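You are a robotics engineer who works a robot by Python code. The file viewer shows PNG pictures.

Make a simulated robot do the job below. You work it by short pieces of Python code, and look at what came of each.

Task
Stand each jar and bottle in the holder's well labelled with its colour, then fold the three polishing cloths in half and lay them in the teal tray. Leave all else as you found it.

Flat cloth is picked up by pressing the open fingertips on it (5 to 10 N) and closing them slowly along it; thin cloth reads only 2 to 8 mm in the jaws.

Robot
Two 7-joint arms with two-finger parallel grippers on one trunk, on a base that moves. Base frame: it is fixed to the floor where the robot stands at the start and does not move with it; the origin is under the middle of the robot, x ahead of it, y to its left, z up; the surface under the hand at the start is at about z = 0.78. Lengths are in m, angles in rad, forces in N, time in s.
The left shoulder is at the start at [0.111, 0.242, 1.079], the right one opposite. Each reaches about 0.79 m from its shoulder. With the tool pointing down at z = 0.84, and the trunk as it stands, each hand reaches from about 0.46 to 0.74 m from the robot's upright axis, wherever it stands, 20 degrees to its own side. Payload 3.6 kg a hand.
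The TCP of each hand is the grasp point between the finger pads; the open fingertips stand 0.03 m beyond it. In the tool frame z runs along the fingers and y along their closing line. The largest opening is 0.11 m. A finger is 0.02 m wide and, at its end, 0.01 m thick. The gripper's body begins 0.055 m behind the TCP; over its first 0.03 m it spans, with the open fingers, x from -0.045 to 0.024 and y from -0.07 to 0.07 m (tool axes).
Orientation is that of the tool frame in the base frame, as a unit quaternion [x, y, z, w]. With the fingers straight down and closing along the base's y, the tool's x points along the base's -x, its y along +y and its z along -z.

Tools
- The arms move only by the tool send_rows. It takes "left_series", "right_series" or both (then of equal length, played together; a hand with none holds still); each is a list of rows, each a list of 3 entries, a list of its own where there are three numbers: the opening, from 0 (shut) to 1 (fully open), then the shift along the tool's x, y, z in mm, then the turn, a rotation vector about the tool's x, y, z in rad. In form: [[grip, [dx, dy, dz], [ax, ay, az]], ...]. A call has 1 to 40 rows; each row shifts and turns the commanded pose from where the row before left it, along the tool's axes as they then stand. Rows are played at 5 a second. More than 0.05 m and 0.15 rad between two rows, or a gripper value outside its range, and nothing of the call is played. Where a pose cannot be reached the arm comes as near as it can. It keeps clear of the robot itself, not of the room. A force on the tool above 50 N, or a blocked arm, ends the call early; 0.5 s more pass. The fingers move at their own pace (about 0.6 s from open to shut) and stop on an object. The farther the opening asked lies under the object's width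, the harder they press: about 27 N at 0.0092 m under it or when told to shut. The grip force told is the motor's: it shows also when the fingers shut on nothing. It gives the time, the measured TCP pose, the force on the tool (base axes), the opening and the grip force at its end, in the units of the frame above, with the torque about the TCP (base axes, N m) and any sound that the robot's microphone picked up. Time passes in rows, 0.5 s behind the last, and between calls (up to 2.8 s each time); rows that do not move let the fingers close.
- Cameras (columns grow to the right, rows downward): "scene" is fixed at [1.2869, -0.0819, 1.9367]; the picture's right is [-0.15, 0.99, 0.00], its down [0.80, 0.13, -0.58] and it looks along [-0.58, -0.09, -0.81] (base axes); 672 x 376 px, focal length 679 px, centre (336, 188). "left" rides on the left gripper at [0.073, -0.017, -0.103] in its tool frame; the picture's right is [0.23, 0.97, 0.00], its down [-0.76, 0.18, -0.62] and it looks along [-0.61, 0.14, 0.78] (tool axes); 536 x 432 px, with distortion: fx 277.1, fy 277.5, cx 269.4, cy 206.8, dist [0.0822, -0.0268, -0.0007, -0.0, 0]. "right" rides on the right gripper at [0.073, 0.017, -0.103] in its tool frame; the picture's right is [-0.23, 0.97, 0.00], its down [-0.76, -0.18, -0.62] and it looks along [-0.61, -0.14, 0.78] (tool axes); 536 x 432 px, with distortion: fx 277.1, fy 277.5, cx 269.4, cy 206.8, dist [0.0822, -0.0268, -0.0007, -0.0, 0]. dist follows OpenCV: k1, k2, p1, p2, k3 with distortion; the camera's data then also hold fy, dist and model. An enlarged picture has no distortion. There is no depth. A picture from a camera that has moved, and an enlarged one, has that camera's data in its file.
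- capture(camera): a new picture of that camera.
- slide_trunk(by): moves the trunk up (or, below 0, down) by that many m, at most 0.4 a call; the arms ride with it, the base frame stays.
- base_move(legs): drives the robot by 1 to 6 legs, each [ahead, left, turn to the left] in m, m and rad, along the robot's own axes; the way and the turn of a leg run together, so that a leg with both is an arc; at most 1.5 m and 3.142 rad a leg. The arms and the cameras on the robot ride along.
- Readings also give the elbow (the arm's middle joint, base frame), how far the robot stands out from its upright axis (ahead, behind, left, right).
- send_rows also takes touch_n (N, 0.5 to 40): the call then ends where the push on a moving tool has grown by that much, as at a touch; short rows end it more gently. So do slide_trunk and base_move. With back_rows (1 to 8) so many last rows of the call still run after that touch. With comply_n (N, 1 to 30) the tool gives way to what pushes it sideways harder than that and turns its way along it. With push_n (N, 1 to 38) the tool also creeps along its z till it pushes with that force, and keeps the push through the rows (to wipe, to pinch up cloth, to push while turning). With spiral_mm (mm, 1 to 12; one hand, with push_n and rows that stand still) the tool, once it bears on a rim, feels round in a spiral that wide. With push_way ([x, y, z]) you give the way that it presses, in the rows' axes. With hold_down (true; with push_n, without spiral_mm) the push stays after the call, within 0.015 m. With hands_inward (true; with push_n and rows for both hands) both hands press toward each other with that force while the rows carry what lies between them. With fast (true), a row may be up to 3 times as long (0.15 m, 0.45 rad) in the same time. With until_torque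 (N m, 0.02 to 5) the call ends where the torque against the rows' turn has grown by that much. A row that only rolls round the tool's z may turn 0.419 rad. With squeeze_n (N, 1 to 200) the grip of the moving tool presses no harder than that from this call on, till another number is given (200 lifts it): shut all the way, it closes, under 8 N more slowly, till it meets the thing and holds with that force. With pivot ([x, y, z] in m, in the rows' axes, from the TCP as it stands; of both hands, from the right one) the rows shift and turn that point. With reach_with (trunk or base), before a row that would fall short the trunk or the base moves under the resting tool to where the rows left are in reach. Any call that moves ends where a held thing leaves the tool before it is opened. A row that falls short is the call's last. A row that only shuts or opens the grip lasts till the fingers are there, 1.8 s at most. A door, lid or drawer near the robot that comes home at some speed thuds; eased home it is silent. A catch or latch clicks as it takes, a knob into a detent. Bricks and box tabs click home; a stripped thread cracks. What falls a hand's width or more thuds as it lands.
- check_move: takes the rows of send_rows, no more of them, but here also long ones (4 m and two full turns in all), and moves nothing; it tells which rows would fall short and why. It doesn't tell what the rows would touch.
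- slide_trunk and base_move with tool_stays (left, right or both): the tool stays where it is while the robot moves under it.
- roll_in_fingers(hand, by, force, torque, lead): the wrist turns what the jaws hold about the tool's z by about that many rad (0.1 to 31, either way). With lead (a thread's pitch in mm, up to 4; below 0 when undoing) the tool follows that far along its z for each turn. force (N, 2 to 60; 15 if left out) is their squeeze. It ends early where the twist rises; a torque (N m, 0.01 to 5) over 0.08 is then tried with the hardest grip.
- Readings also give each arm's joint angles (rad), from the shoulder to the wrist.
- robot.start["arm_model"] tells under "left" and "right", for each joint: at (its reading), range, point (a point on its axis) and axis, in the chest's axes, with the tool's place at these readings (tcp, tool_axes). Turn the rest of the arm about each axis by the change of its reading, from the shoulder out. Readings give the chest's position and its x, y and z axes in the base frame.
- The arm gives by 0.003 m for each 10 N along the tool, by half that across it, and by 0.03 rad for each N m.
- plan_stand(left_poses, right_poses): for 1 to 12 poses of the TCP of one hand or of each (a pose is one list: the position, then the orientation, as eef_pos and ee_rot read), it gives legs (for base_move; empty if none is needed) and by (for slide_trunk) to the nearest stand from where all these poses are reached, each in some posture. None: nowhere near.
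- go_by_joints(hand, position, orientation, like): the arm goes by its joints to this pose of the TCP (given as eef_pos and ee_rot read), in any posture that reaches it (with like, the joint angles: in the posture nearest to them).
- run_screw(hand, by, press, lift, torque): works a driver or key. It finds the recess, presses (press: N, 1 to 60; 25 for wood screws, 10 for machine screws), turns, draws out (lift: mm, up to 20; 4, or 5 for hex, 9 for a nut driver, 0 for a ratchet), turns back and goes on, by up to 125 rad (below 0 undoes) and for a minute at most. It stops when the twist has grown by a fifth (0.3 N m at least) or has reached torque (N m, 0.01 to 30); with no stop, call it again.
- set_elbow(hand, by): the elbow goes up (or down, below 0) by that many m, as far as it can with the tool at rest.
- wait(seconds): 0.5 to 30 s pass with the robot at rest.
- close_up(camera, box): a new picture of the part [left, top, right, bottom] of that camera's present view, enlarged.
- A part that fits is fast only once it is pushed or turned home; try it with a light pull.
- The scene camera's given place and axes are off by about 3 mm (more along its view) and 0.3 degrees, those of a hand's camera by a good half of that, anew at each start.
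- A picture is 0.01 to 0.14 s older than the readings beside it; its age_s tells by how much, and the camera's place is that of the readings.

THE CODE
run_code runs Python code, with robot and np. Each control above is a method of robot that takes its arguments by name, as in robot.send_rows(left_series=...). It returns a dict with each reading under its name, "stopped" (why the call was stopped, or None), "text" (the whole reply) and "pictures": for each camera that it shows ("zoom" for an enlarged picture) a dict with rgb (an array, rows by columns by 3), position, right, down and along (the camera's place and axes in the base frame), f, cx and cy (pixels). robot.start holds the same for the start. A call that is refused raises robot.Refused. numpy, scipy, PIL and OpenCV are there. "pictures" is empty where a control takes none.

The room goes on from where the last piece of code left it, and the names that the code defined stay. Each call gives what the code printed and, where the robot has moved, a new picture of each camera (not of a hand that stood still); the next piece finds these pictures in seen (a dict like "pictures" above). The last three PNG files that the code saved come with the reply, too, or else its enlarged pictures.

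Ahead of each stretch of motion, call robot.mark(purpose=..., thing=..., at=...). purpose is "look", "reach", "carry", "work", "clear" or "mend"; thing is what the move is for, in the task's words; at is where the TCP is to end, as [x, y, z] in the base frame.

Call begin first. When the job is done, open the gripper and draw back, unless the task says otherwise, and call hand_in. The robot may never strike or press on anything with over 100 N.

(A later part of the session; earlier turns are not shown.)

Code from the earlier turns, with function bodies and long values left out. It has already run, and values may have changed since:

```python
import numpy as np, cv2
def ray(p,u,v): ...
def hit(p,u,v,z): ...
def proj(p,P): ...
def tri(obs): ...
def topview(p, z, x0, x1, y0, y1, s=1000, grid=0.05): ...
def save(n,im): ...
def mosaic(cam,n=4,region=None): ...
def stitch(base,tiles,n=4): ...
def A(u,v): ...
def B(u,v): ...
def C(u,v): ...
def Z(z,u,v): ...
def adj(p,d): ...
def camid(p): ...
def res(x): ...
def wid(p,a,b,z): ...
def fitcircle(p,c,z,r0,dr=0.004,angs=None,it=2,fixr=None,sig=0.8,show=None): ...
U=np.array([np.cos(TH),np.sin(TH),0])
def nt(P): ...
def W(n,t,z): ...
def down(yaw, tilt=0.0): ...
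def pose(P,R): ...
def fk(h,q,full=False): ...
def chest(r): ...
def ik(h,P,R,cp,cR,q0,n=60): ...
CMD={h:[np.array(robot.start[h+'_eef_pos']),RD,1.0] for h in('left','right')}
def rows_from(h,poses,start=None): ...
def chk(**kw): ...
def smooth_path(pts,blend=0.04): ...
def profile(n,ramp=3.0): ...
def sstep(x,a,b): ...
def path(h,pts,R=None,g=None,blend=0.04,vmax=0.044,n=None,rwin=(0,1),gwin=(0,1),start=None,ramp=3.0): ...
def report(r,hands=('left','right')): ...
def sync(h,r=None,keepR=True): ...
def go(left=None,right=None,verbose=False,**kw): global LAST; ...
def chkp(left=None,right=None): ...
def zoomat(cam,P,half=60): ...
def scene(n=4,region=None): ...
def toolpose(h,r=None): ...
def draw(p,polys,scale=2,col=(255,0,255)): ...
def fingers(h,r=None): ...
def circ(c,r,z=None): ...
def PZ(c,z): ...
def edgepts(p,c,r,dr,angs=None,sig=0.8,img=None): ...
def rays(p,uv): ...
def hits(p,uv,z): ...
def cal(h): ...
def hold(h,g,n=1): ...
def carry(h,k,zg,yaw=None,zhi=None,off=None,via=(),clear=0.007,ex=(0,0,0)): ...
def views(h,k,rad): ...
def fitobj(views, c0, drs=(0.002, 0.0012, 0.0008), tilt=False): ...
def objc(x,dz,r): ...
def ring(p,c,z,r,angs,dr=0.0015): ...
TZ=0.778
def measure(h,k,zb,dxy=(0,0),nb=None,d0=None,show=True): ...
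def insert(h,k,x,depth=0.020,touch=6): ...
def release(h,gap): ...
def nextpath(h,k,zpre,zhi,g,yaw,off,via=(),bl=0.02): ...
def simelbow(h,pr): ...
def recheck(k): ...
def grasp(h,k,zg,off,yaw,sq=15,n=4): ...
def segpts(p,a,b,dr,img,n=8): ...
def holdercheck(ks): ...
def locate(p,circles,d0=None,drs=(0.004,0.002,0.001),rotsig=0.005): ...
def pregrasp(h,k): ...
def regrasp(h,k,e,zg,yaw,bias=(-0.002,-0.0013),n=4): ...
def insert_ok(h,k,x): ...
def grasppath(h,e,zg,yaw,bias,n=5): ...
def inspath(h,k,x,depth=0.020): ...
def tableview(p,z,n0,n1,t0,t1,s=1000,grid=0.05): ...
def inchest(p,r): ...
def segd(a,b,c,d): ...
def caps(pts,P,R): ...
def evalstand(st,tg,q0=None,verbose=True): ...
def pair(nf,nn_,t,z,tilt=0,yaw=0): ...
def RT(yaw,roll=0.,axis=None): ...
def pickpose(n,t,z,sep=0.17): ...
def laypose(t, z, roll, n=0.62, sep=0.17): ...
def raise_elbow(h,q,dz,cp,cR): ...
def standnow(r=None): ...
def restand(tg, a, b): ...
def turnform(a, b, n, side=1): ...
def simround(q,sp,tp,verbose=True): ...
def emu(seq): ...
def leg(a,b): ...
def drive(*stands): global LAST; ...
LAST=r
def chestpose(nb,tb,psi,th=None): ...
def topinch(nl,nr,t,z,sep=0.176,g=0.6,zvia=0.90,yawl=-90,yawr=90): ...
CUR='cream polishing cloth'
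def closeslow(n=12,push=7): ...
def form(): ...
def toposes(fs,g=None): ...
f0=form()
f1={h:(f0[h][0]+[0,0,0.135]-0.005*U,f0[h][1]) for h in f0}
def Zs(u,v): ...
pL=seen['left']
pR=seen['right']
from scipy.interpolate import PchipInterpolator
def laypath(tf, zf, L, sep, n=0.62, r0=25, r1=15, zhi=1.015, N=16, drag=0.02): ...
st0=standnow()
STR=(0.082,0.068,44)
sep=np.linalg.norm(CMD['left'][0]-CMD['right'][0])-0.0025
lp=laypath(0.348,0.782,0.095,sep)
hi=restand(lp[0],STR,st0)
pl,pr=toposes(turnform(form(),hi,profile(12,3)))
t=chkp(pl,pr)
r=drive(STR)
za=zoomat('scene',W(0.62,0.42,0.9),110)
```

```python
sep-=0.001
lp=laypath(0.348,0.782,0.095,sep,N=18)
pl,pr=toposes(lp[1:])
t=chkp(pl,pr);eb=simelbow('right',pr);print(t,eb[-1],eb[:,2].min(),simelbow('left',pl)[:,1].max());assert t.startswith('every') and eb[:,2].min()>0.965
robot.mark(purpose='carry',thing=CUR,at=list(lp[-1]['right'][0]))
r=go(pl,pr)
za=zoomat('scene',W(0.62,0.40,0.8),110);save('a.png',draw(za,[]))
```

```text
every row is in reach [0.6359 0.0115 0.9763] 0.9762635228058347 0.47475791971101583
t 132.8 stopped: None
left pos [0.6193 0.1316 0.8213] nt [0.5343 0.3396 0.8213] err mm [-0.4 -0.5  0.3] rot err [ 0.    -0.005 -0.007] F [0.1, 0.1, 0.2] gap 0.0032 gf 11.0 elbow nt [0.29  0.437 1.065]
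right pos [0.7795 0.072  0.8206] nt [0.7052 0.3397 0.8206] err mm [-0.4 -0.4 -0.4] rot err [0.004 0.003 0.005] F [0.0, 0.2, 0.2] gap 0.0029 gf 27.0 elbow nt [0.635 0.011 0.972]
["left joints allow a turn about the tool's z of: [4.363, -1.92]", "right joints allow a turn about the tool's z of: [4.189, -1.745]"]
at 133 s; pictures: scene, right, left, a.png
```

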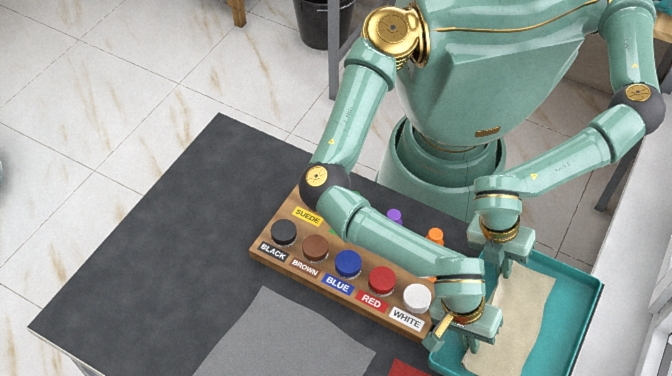

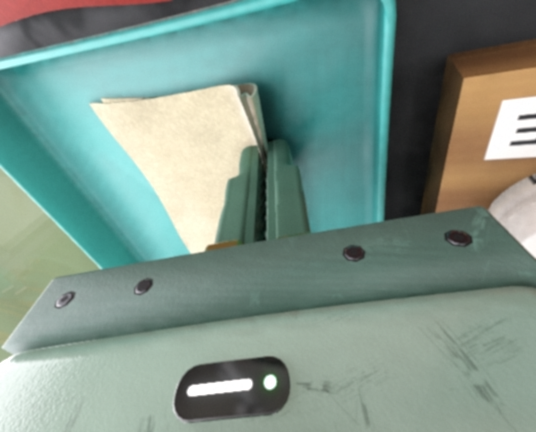

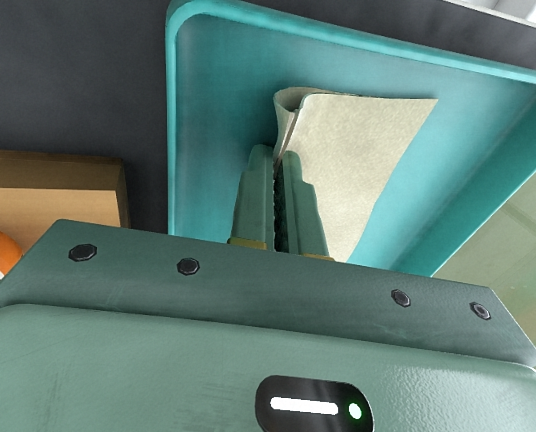

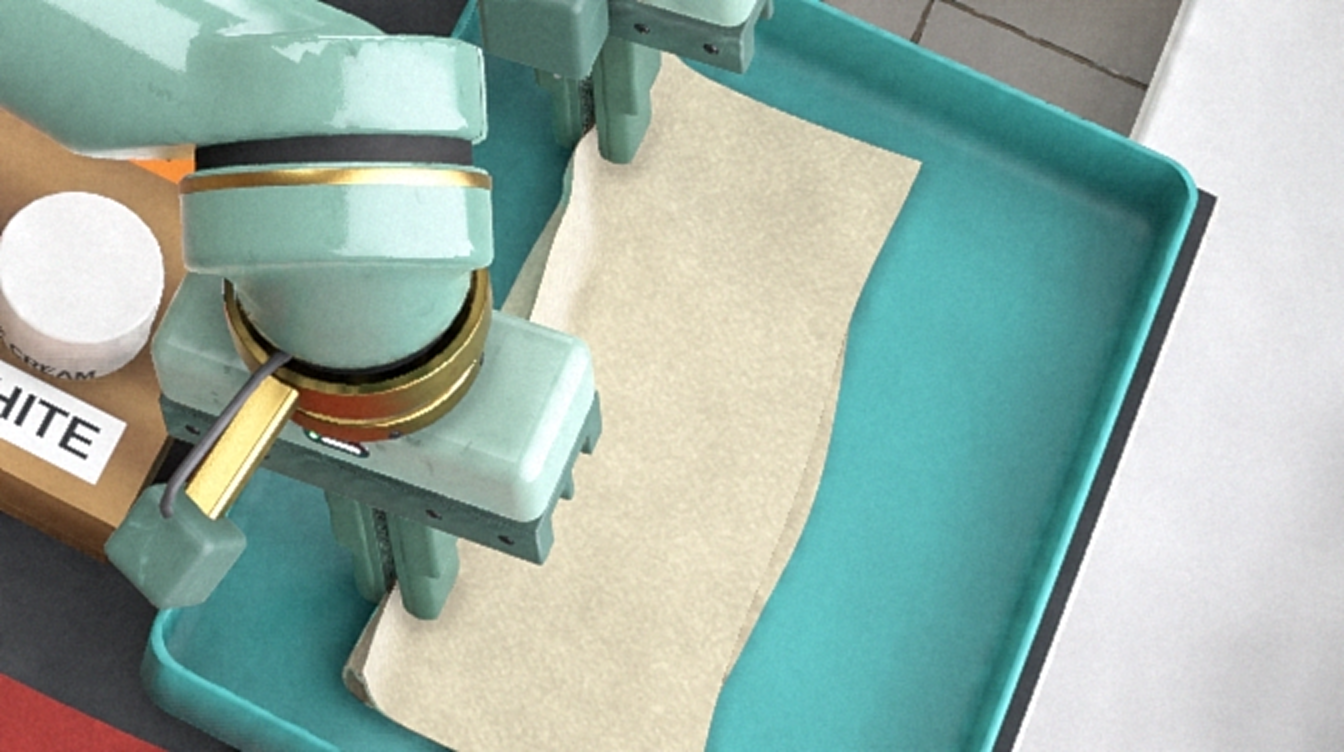

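```python
def letgo(tf,zf,sep,zup=0.945,gap=0.03):
    f0=form();g=gap/0.11
    a=laypose(tf-0.005,zf+0.011,15,sep=sep);b=laypose(tf-0.003,zup,8,sep=sep+0.01)
    fs=turnform(f0,a,[0.5,1]);pl,pr=toposes(fs,[g*0.5,g])
    fs2=turnform(a,b,profile(7,3));p2=toposes(fs2,g)
    return pl+p2[0],pr+p2[1]
pl,pr=letgo(0.348,0.782,sep)
t=chkp(pl,pr);print(t)
robot.mark(purpose='clear',thing=CUR,at=list(pr[-1][0]))
r=go(pl,pr)
za=zoomat('scene',W(0.62,0.40,0.8),110);save('a.png',draw(za,[]))
```

```text
every row is in reach
t 135.1 stopped: None
left pos [0.6155 0.1348 0.9754] nt [0.5296 0.3413 0.9754] err mm [0.3 0.4 0.7] rot err [-0.003  0.001 -0.002] F [0.0, 0.0, -0.2] gap 0.0302 gf 0.0 elbow nt [0.271 0.447 1.15 ]
right pos [0.785  0.0707 0.9746] nt [0.7109 0.3404 0.9746] err mm [ 0.2 -0.5 -0.1] rot err [ 0.002 -0.002  0.002] F [0.2, 0.0, -0.4] gap 0.0298 gf 0.0 elbow nt [0.641 0.047 1.073]
["left joints allow a turn about the tool's z of: [4.712, -2.094]", "right joints allow a turn about the tool's z of: [4.538, -2.443]"]
at 135 s; pictures: scene, right, left, a.png
```

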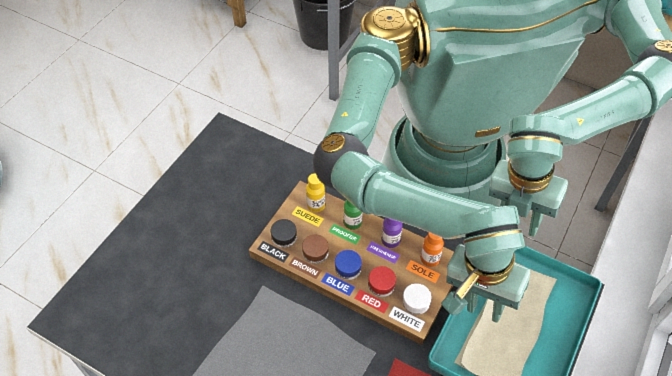

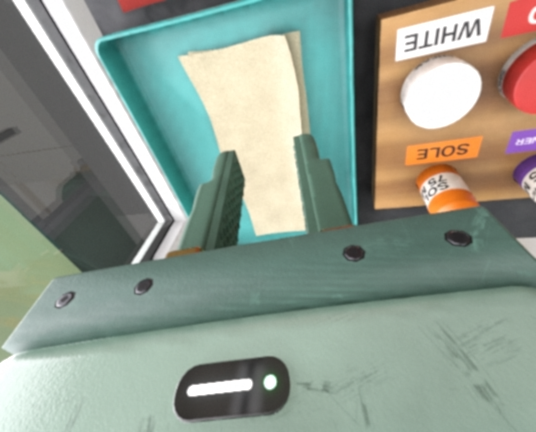

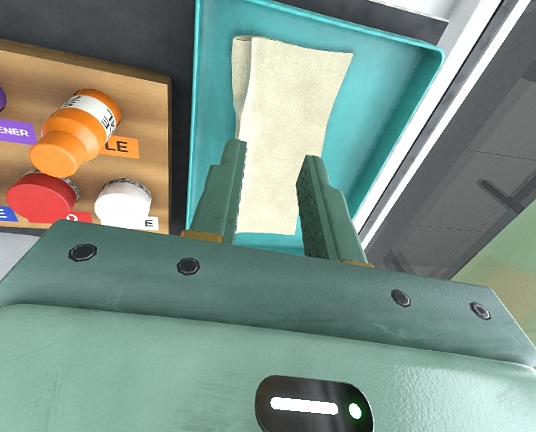

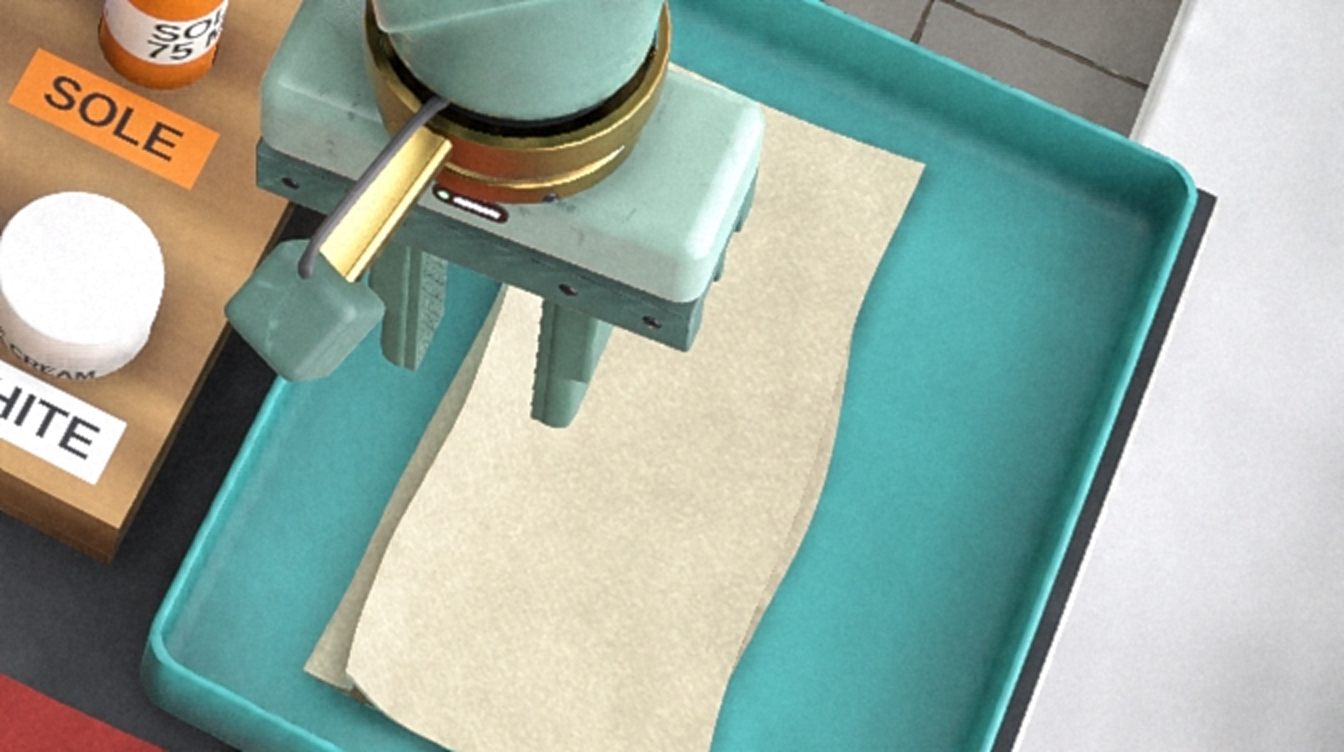

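```python
a=robot.close_up(camera='left',box=[210,15,370,110])['pictures']['zoom'];b=robot.close_up(camera='right',box=[165,10,325,105])['pictures']['zoom']
save('a.png',np.hstack([a['rgb'],b['rgb']]))
pL=robot.capture(camera='left')['pictures']['left'];pR=robot.capture(camera='right')['pictures']['right']
save('b.png',np.hstack([tableview(p,0.785,0.45,0.8,0.26,0.55,s=1800) for p in(pL,pR)]))
```

```text
at 135 s; pictures: a.png, b.png
```

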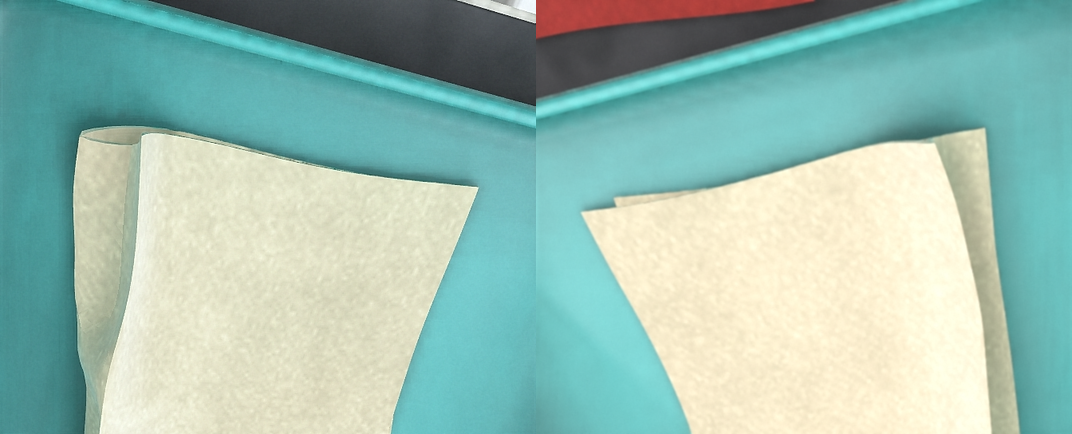

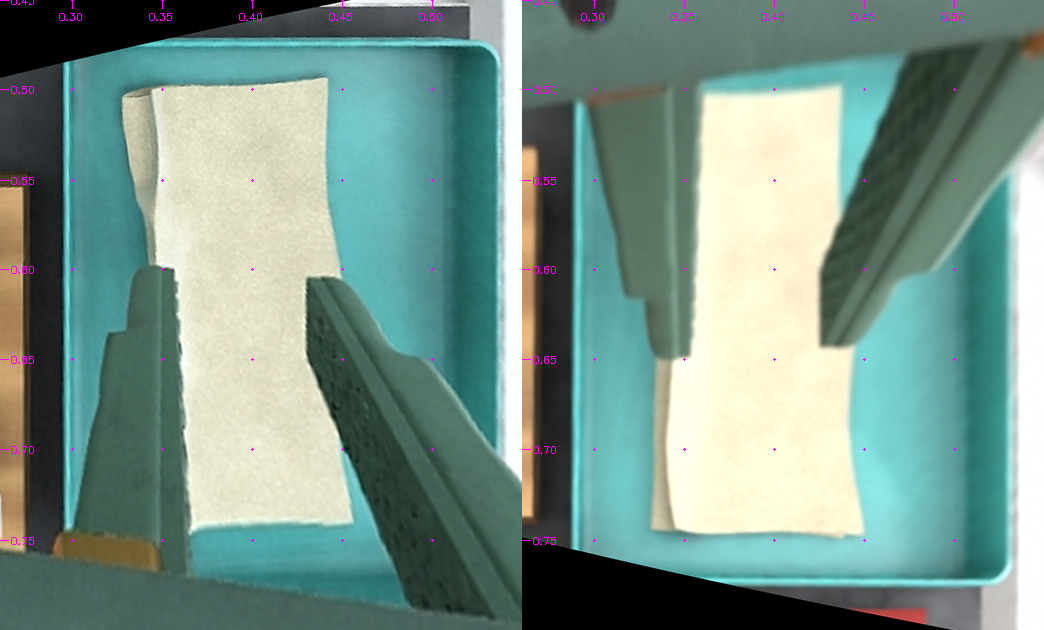

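```python
CUR='grey polishing cloth'
robot.mark(purpose='reach',thing=CUR,at=list(W(0.90,-0.012,0.81)))
SGR=(0.236,0.078,-1)
r=drive(SGR)
for h in CMD: sync(h,keepR=False)
pl,pr=topinch(0.910,0.901,0.074,0.84,g=0.042/0.11,yawl=-92.5,yawr=87.5)
t=chkp(pl,pr);print(len(pl),t,simelbow('left',pl)[-1],simelbow('right',pr)[-1]);assert t.startswith('every')
r=go(pl,pr)
def handtop(n0,n1,t0,t1,z=TZ+0.002,s=1500):
    ps=[robot.capture(camera=h)['pictures'][h] for h in('right','left')]
    save('b.png',np.hstack([tableview(p,z,n0,n1,t0,t1,s=s) for p in ps]));return ps
ps=handtop(0.74,1.08,-0.1,0.25)
```

```text
legs [[ 0.151 -0.05  -0.793]] stand [ 0.2353  0.077  -1.112  16.1528]
t 138.5 stopped: None
left pos [ 0.6778 -0.3084  0.9746] nt [ 0.7428 -0.0522  0.9746] err mm [-0.4 -0.1 -0.1] rot err [-0.001  0.001 -0.004] F [-0.1, 0.2, -0.2] gap 0.0302 gf 0.0 elbow nt [0.638 0.207 1.15 ]
right pos [ 0.7514 -0.4741  0.9745] nt [ 0.8697 -0.1818  0.9745] err mm [-0.4 -0.5 -0.2] rot err [ 0.001 -0.003  0.003] F [0.0, -0.1, -0.1] gap 0.0298 gf 0.0 elbow nt [ 0.612 -0.338  1.072]
['trunk travel left (down, up): [-0.178, 0.585]', 'robot x, y, heading: [0.247, -0.0121, -0.378]', 'stands out: [0.69, 0.33, 0.31, 0.48]']
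11 every row is in reach [0.6698 0.3233 1.0205] [ 0.6619 -0.1773  1.0358]
t 141.0 stopped: None
left pos [ 0.9093 -0.1658  0.8401] nt [0.9099 0.1623 0.8401] err mm [0.  0.3 0.1] rot err [-0.001  0.002  0.002] F [0.1, 0.0, -0.1] gap 0.0424 gf 0.1 elbow nt [0.67  0.325 1.021]
right pos [ 0.8391 -0.3268  0.8395] nt [ 0.9004 -0.0131  0.8395] err mm [-0.3  1.  -0.5] rot err [-0.001  0.002  0.002] F [-0.1, -0.2, -0.2] gap 0.042 gf 0.1 elbow nt [ 0.661 -0.177  1.034]
["left joints allow a turn about the tool's z of: [2.793, -3.665]", "right joints allow a turn about the tool's z of: [3.491, -2.793]"]
at 141 s; pictures: scene, right, left, b.png
```

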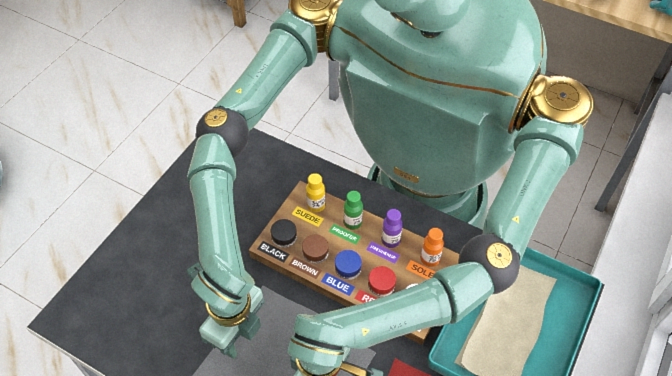

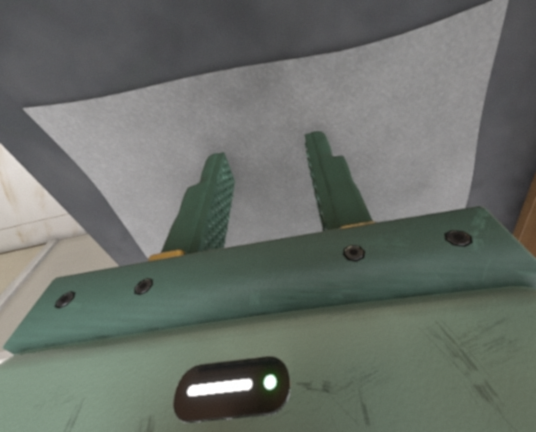

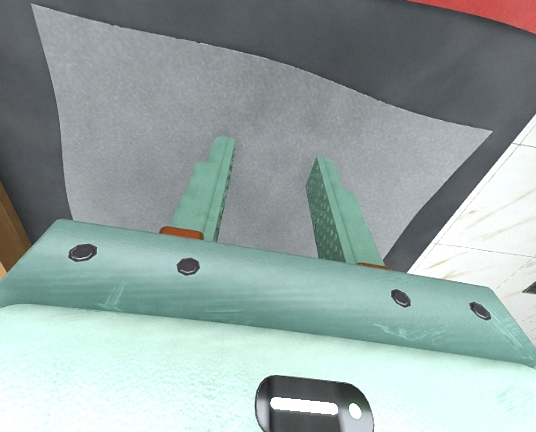

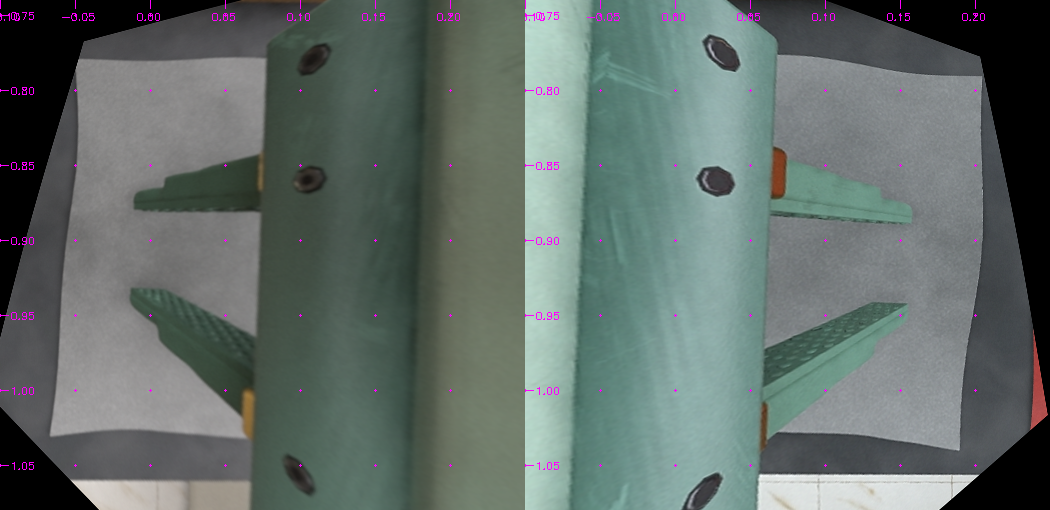

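```python
def press(nl,nr,tl=None,tr=None):
    for h in CMD: sync(h)
    P={}
    for h,n_,t_,z in(('left',nl,tl,0.8135),('right',nr,tr,0.8165)):
        G=W(n_,nt(CMD[h][0])[1] if t_ is None else t_,z);P[h]=path(h,[G],n=4,ramp=2)
    go(P['left'],P['right'])
    P={h:hold(h,CMD[h][2],4) for h in CMD};r=go(P['left'],P['right'],push_n=7)
    for h in CMD: sync(h)
    print(r['left_ft_torque'],r['right_ft_torque']);return r
robot.mark(purpose='reach',thing=CUR,at=list(W(0.902,-0.013,0.812)))
r=press(0.9115,0.902)
assert min(r['left_force'][2],r['right_force'][2])>4.5
robot.mark(purpose='work',thing=CUR,at=list(CMD['right'][0]))
def closeslow(n=6,push=7):
    P={h:[(CMD[h][0],CMD[h][1],g) for g in list(np.linspace(CMD[h][2],0,n+1)[1:])] for h in CMD}
    r=go(P['left'],P['right'],push_n=push,squeeze_n=200)
    for h in CMD: sync(h)
    return r
r=closeslow()
def pinchview():
    a=robot.close_up(camera='left',box=[220,70,340,200])['pictures']['zoom'];b=robot.close_up(camera='right',box=[200,70,320,200])['pictures']['zoom']
    save('a.png',np.hstack([a['rgb'],b['rgb']]))
pinchview()
```

```text
t 142.3 stopped: None
left pos [ 0.9104 -0.1664  0.8137] nt [0.9112 0.1621 0.8137] err mm [-0.4 -0.1  0.2] rot err [-0.001  0.002  0.002] F [-0.1, 0.0, -0.1] gap 0.0424 gf 0.0 elbow nt [0.667 0.32  1.007]
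right pos [ 0.8405 -0.3284  0.8166] nt [ 0.9023 -0.0141  0.8166] err mm [-0.1 -1.   0.1] rot err [-0.001  0.002  0.002] F [0.0, -0.2, -0.3] gap 0.042 gf 0.1 elbow nt [ 0.66  -0.173  1.022]
["left joints allow a turn about the tool's z of: [2.618, -3.491]", "right joints allow a turn about the tool's z of: [3.491, -2.793]"]
t 143.2 stopped: None
left pos [ 0.9101 -0.1665  0.8098] nt [0.9109 0.1619 0.8098] err mm [-0.7 -0.2 -3.7] rot err [-0.004 -0.001  0.002] F [1.0, -2.2, 7.5] gap 0.0422 gf 0.1 elbow nt [0.667 0.319 1.005]
right pos [ 0.8408 -0.3278  0.8129] nt [ 0.9023 -0.0135  0.8129] err mm [ 0.2 -0.4 -3.6] rot err [-0.001 -0.003  0.002] F [2.7, 0.2, 7.6] gap 0.042 gf 0.1 elbow nt [ 0.659 -0.171  1.019]
["left joints allow a turn about the tool's z of: [2.618, -3.491]", "right joints allow a turn about the tool's z of: [3.491, -2.793]"]
[0.04, 0.1, 0.04] [0.04, -0.03, 0.02]
t 145.8 stopped: None
left pos [ 0.9096 -0.1666  0.81  ] nt [0.9105 0.1616 0.81  ] err mm [-0.5 -0.1  0.2] rot err [-0.001 -0.003 -0.003] F [0.2, 0.0, 6.6] gap 0.0023 gf 17.9 elbow nt [0.668 0.319 1.005]
right pos [ 0.8401 -0.3268  0.8128] nt [ 0.9013 -0.0128  0.8128] err mm [-0.7  1.  -0.1] rot err [ 0.001 -0.004  0.002] F [-2.3, 1.5, 6.7] gap 0.0023 gf 19.3 elbow nt [ 0.66  -0.172  1.019]
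["left joints allow a turn about the tool's z of: [2.618, -3.491]", "right joints allow a turn about the tool's z of: [3.491, -2.793]"]
at 146 s; pictures: scene, right, left, a.png
```

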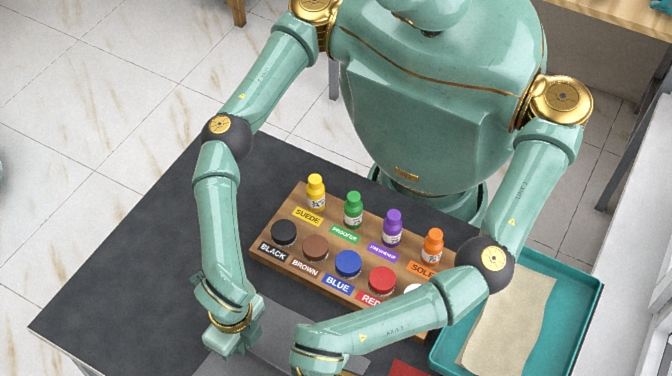

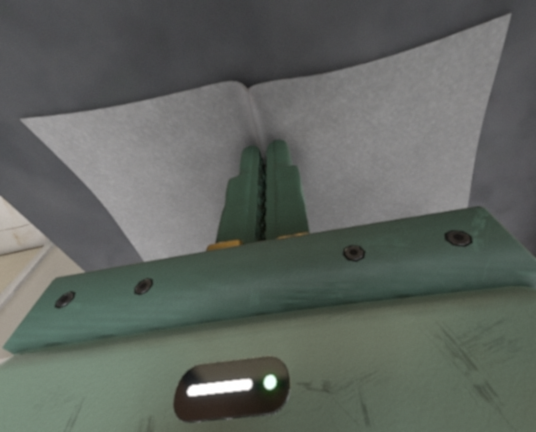

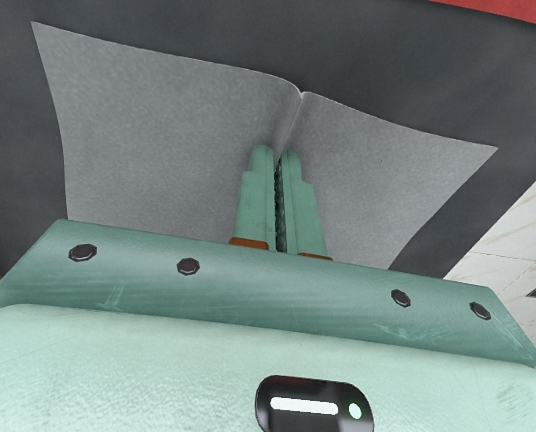

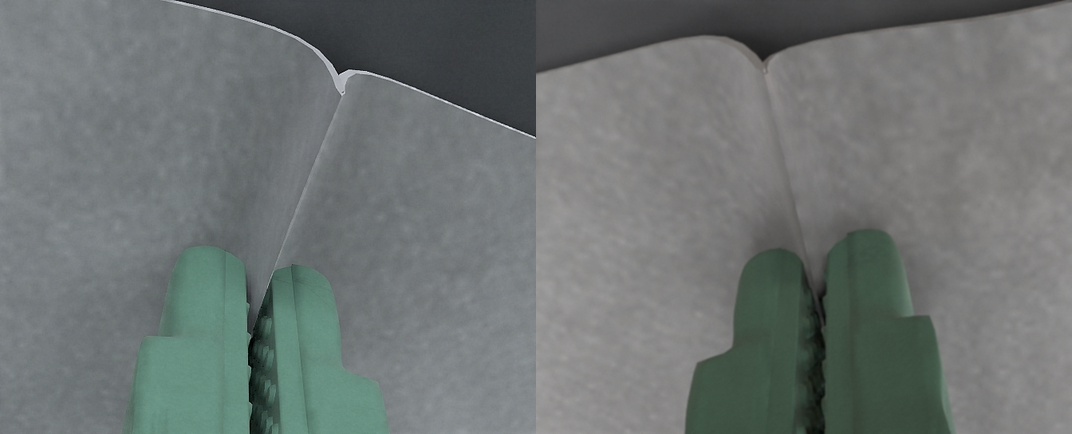

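```python
def laypath(tf,zfin,L,sep,n=0.62,r0=25,r1=15,zhi=1.03,N=18,drag=0.015,zf=0.782):
    t0=tf+L+drag
    K=np.array([[t0-0.015,zhi,22],[t0+0.003,zf+L+0.045,r0],[t0,zf+L,r0],[t0-0.042,zf+L-0.016,r0],[t0-0.090,zf+L-0.054,(r0+r1)/2],[tf,zfin,r1]])
    s=np.r_[0,np.cumsum(np.linalg.norm(np.diff(K[:,:2],axis=0),axis=1)*[0.6,0.8,1,1,1])];f=PchipInterpolator(s/s[-1],K)
    return [laypose(*f(x),n=n,sep=sep) for x in np.r_[0,profile(N,3)]]
def liftturn(hi,N=18):
    f0=form();dz=np.mean([hi[h][0][2]-f0[h][0][2] for h in f0]);out=[]
    for s in profile(N,3):
        u=sstep(s,0.28,1.0);w=1-(1-s)**1.7
        f=turnform(f0,hi,[(u,u)])[0]
        out.append({h:(f[h][0]+[0,0,dz*(w-u)],f[h][1]) for h in f})
    # ease the hands 2 mm together at once, so that the fold is not stretched
    for i,f in enumerate(out):
        v=f['right'][0]-f['left'][0];d=np.linalg.norm(v);want=np.linalg.norm(hi['right'][0]-hi['left'][0]);k=min(1,(i+1)/3)*(d-want)/2/d
        out[i]={'left':(f['left'][0]+v*k,f['left'][1]),'right':(f['right'][0]-v*k,f['right'][1])}
    return out
st0=standnow();STR=(0.085,0.08,45)
sep=np.linalg.norm((CMD['left'][0]-CMD['right'][0])[:2])-0.004
lp=laypath(0.358,0.803,0.11,sep)
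hi=restand(lp[0],STR,st0);fs=liftturn(hi)
print(np.array([np.r_[nt(f['left'][0]),nt(f['right'][0])] for f in fs]).round(3))
print(emu([(f,st0) for f in fs[1::2]]+[(f,STR) for f in lp[2::2]]))
q=None
for f in fs[2::3]: q=evalstand(st0,f,q,False)
for i in(0,8,18): q=evalstand(STR,lp[i],q)
```

```text
[[ 0.91   0.161  0.815  0.901 -0.012  0.817]
 [ 0.91   0.16   0.828  0.901 -0.011  0.831]
 [ 0.91   0.16   0.85   0.901 -0.011  0.853]
 [ 0.91   0.16   0.876  0.901 -0.011  0.878]
 [ 0.91   0.16   0.9    0.901 -0.011  0.902]
 [ 0.91   0.159  0.922  0.902 -0.011  0.925]
 [ 0.906  0.155  0.943  0.903 -0.016  0.946]
 [ 0.899  0.145  0.963  0.906 -0.025  0.965]
 [ 0.888  0.132  0.981  0.91  -0.037  0.983]
 [ 0.876  0.115  0.997  0.915 -0.051  0.999]
 [ 0.863  0.096  1.012  0.921 -0.065  1.014]
 [ 0.85   0.075  1.025  0.925 -0.078  1.027]
 [ 0.838  0.055  1.037  0.93  -0.089  1.037]
 [ 0.829  0.037  1.046  0.933 -0.098  1.046]
 [ 0.822  0.024  1.053  0.935 -0.104  1.053]
 [ 0.819  0.017  1.057  0.936 -0.108  1.057]
 [ 0.818  0.015  1.058  0.936 -0.108  1.058]
 [ 0.818  0.015  1.058  0.936 -0.108  1.058]]
every row is in reach
   left err 0.0001 q [ 2.3  -0.23 -1.67  0.89  2.49 -2.28  1.1 ] elbow [0.258 0.456 1.186] ext 0.567
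   right err 0.0001 q [ 1.97  0.36 -1.09  0.92  2.12 -2.06 -1.11] elbow [0.611 0.143 1.108] ext 0.564
   arm gap 0.071
   left err 0.0 q [ 2.05 -0.18 -1.77  1.12  2.14 -2.02  1.16] elbow [0.267 0.487 1.113] ext 0.54
   right err 0.0 q [ 1.64  0.47 -1.07  1.16  1.83 -1.71 -1.23] elbow [0.626 0.112 1.014] ext 0.534
   arm gap 0.074
   left err 0.0 q [ 1.89 -0.33 -1.78  1.12  2.09 -1.88  1.26] elbow [0.29  0.448 1.065] ext 0.54
   right err 0.0 q [ 1.48  0.75 -1.13  1.49  1.86 -1.75 -1.15] elbow [0.642 0.021 0.982] ext 0.48
   arm gap 0.077
at 146 s; pictures: scene
```

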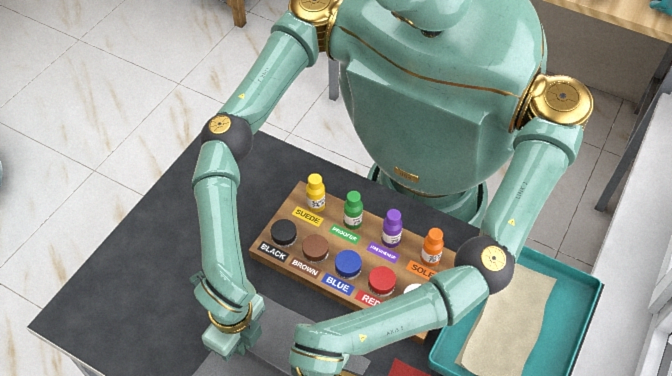

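```python
pl,pr=toposes(fs[:-1])
robot.mark(purpose='work',thing=CUR,at=list(pr[-1][0]))
r=go(pl,pr)
assert not r['stopped'] and min(r['left_finger_gap'],r['right_finger_gap'])>0.0015
za=zoomat('scene',(CMD['left'][0]+CMD['right'][0])/2-[0,0,.08],110);save('a.png',draw(za,[],1.5))
```

```text
t 149.7 stopped: None
left pos [ 0.7723 -0.2717  1.0543] nt [0.8186 0.0152 1.0543] err mm [ 0.9  0.1 -3.4] rot err [-0.002  0.002  0.002] F [0.0, 0.7, -0.4] gap 0.0023 gf 17.5 elbow nt [0.628 0.216 1.184]
right pos [ 0.8399 -0.4297  1.0532] nt [ 0.9371 -0.1093  1.0532] err mm [ 0.8 -1.3 -4.5] rot err [ 0.002  0.001 -0.002] F [-0.1, 0.0, -0.2] gap 0.0023 gf 19.3 elbow nt [ 0.645 -0.26   1.104]
["left joints allow a turn about the tool's z of: [4.538, -2.269]", "right joints allow a turn about the tool's z of: [4.538, -2.094]"]
at 150 s; pictures: scene, right, left, a.png
```

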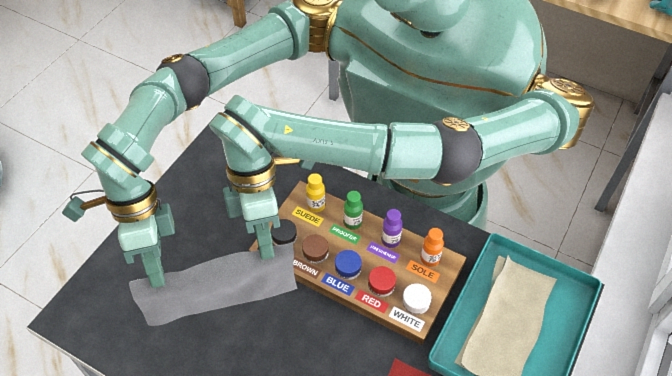

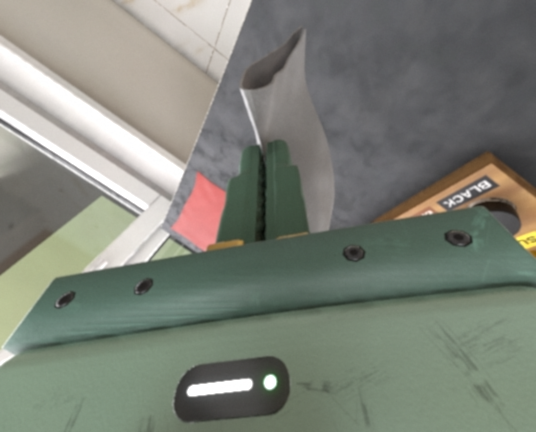

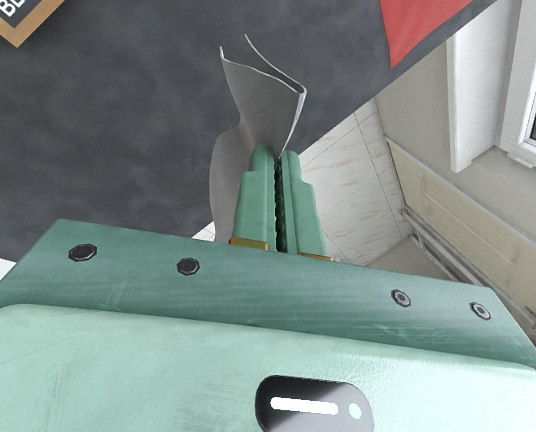

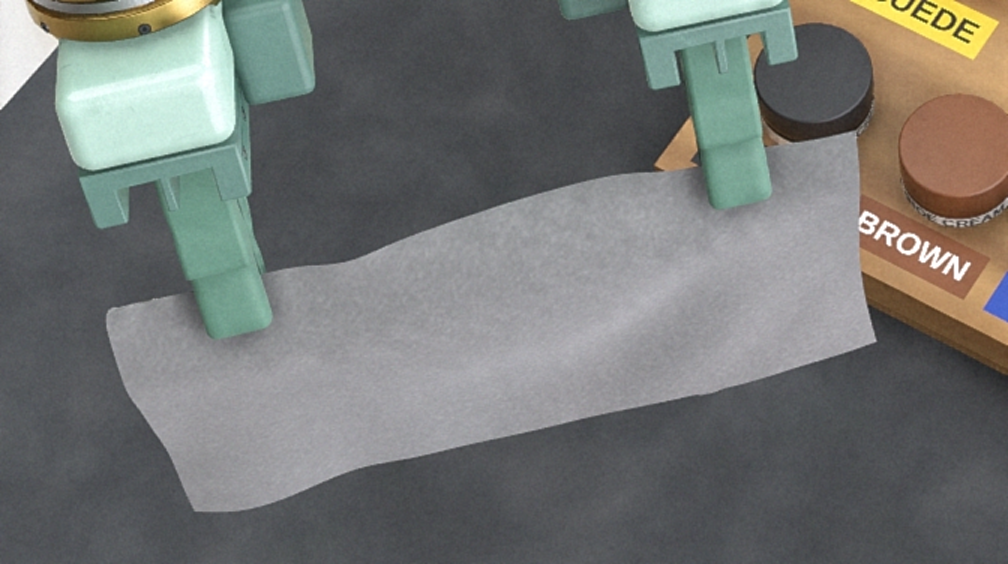

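```python
robot.mark(purpose='carry',thing=CUR,at=list(lp[-1]['right'][0]))
r=drive(STR)
za=zoomat('scene',W(0.62,0.42,0.9),120);save('a.png',draw(za,[],1.5))
pl,pr=toposes(lp[1:])
t=chkp(pl,pr);eb=simelbow('right',pr);print(t,eb[-1],eb[:,2].min(),simelbow('left',pl)[:,1].max())
```

```text
legs [[-0.142  0.06   0.805]] stand [ 0.0853  0.0795 45.3235 16.1588]
t 153.0 stopped: None
left pos [0.6593 0.2449 1.0539] nt [0.5322 0.4598 1.0539] err mm [ 0.7  1.2 -3.8] rot err [-0.004  0.001  0.002] F [-0.2, 0.1, -0.2] gap 0.0023 gf 17.9 elbow nt [0.255 0.46  1.184]
right pos [0.8198 0.1851 1.0536] nt [0.7035 0.4598 1.0536] err mm [ 1.   0.2 -4.1] rot err [-0.001 -0.001 -0.003] F [0.0, 0.0, -0.5] gap 0.0023 gf 19.5 elbow nt [0.611 0.144 1.105]
['trunk travel left (down, up): [-0.178, 0.585]', 'robot x, y, heading: [0.1054, 0.0438, 0.435]', 'stands out: [0.74, 0.32, 0.3, 0.4]']
every row is in reach [0.6428 0.0206 0.9805] 0.9804503443011514 0.48969345331274844
at 154 s; pictures: scene, right, left, a.png
```

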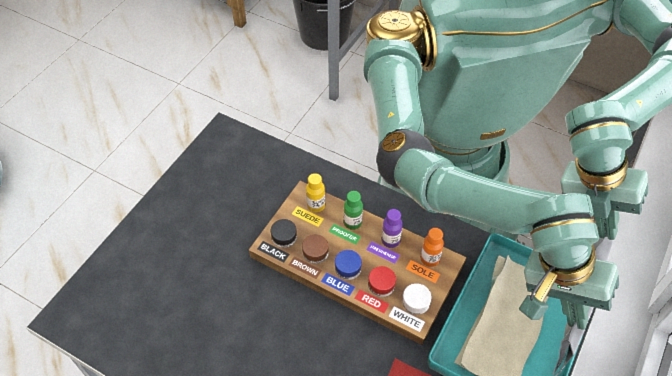

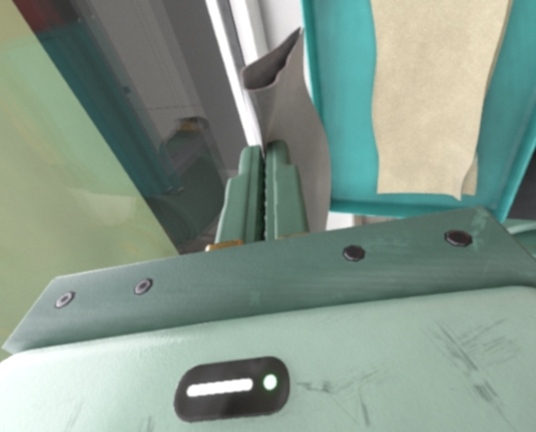

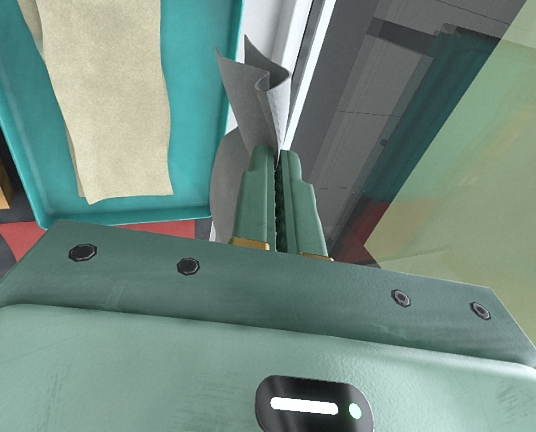

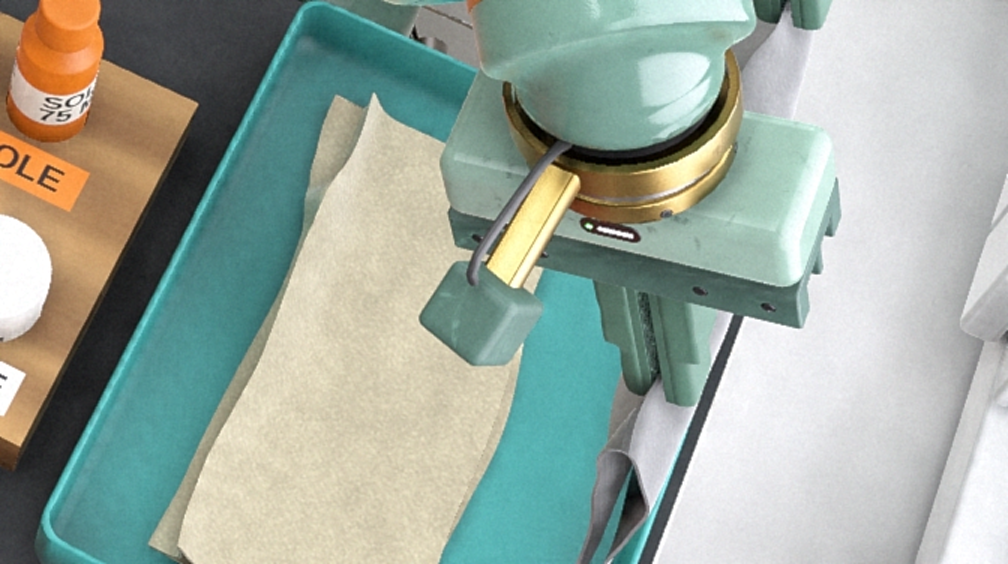

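```python
pL=seen['left'];pR=seen['right']
for z in(0.905,0.915,0.925): print(z,[nt(hit(pL,*c,z)).round(3) for c in((215,48),(244,35),(211,190))],[nt(hit(pR,*c,z)).round(3) for c in((300,27),(331,190))])
print([nt(toolpose(h)[0]+toolpose(h)[1].apply([0,0,.03])) for h in CMD])
a=robot.close_up(camera='left',box=[190,20,340,180])['pictures']['zoom'];b=robot.close_up(camera='right',box=[200,15,350,175])['pictures']['zoom']
save('a.png',np.hstack([a['rgb'],b['rgb']]))
```

```text
0.905 [array([0.508, 0.468, 0.905]), array([0.496, 0.489, 0.905]), array([0.644, 0.478, 0.905])] [array([0.744, 0.483, 0.905]), array([0.593, 0.472, 0.905])]
0.915 [array([0.506, 0.465, 0.915]), array([0.494, 0.485, 0.915]), array([0.636, 0.475, 0.915])] [array([0.745, 0.48 , 0.915]), array([0.6  , 0.47 , 0.915])]
0.925 [array([0.504, 0.463, 0.925]), array([0.493, 0.482, 0.925]), array([0.628, 0.472, 0.925])] [array([0.746, 0.477, 0.925]), array([0.608, 0.467, 0.925])]
[array([0.5322, 0.4709, 1.026 ]), array([0.7035, 0.471 , 1.0258])]
at 154 s; pictures: a.png
```

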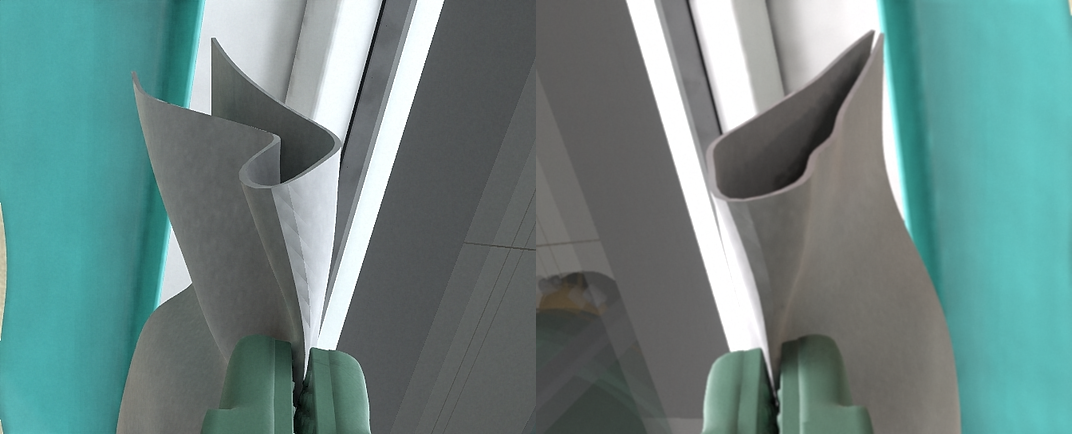

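```python
lp=laypath(0.355,0.803,0.11,sep,drag=0.014,zhi=1.026)
pl,pr=toposes(lp[1:]);assert chkp(pl,pr).startswith('every')
robot.mark(purpose='carry',thing=CUR,at=list(lp[-1]['right'][0]))
r=go(pl,pr)
za=zoomat('scene',W(0.62,0.40,0.8),110);save('a.png',draw(za,[],1.5))
```

```text
t 158.4 stopped: None
left pos [0.6219 0.1378 0.8323] nt [0.5346 0.3464 0.8323] err mm [-0.4 -0.8  0.3] rot err [-0.007  0.002 -0.   ] F [-0.4, 0.4, -0.2] gap 0.0023 gf 17.4 elbow nt [0.29  0.445 1.063]
right pos [0.7815 0.0793 0.8328] nt [0.7046 0.3473 0.8328] err mm [-0.7  0.3  0.8] rot err [-0.001 -0.001 -0.003] F [0.1, 0.1, -0.3] gap 0.0023 gf 19.7 elbow nt [0.641 0.018 0.978]
["left joints allow a turn about the tool's z of: [4.538, -1.745]", "right joints allow a turn about the tool's z of: [4.189, -1.92]"]
at 158 s; pictures: scene, right, left, a.png
```

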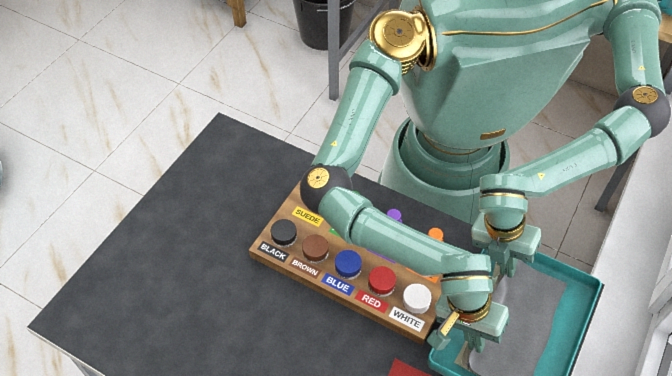

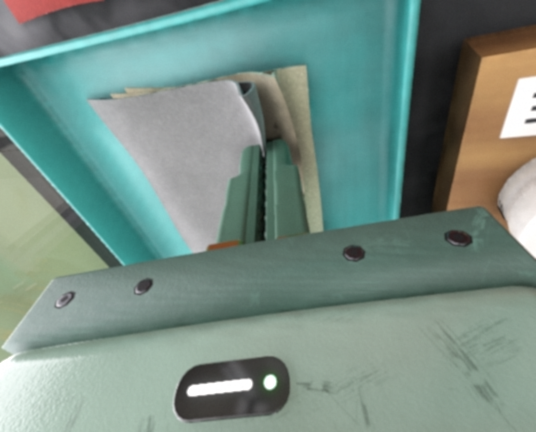

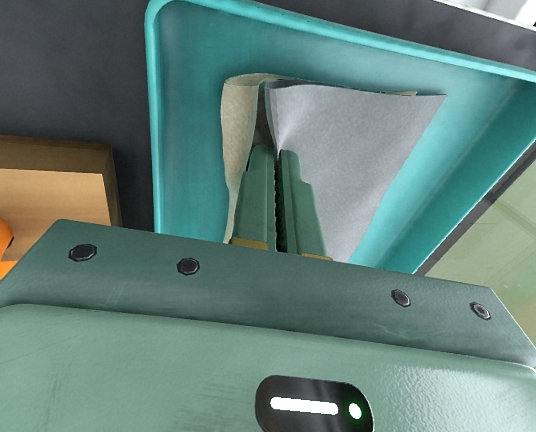

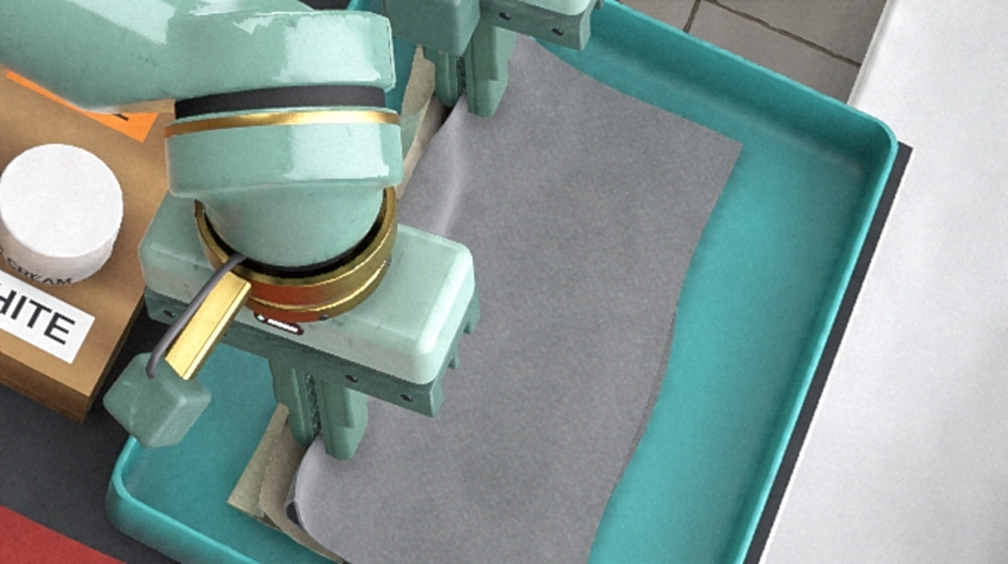

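```python
def letgo(tf,zfin,sep,zup=0.945,gap=0.024,sweep=0.018):
    f0=form();g=gap/0.11
    a=laypose(tf-sweep*0.6,zfin+0.001,15,sep=sep);a2=laypose(tf-sweep,zfin+0.006,13,sep=sep);b=laypose(tf-0.005,zup,8,sep=sep+0.01)
    pl,pr=toposes(turnform(f0,a,[0.3,0.65,1])+[a2],[g*0.6,g,g,g])
    p2=toposes(turnform(a2,b,profile(7,3)),g)
    return pl+p2[0],pr+p2[1]
pl,pr=letgo(0.355,0.803,sep)
t=chkp(pl,pr);print(t,simelbow('right',pr)[:,2].min());assert t.startswith('every')
robot.mark(purpose='clear',thing=CUR,at=list(pr[-1][0]))
r=go(pl,pr)
def trayview():
    a=robot.close_up(camera='left',box=[210,15,380,115])['pictures']['zoom'];b=robot.close_up(camera='right',box=[155,10,325,110])['pictures']['zoom']
    save('a.png',np.hstack([a['rgb'],b['rgb']]))
    return handtop(0.45,0.82,0.24,0.55,z=0.79,s=1600)
ps=trayview()
```

```text
every row is in reach 0.9775815338026395
t 160.9 stopped: None
left pos [0.6163 0.1388 0.9754] nt [0.529  0.3453 0.9754] err mm [-0.8 -0.2  0.7] rot err [ 0.001  0.003 -0.002] F [-0.2, 0.1, -0.2] gap 0.0241 gf 0.0 elbow nt [0.274 0.454 1.144]
right pos [0.7853 0.0755 0.9752] nt [0.7095 0.3451 0.9752] err mm [-1.1 -0.4  0.5] rot err [ 0.003 -0.002 -0.002] F [0.0, -0.1, -0.3] gap 0.0243 gf 0.2 elbow nt [0.648 0.052 1.069]
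["left joints allow a turn about the tool's z of: [4.712, -2.094]", "right joints allow a turn about the tool's z of: [4.538, -2.443]"]
at 161 s; pictures: scene, right, left, a.png, b.png
```

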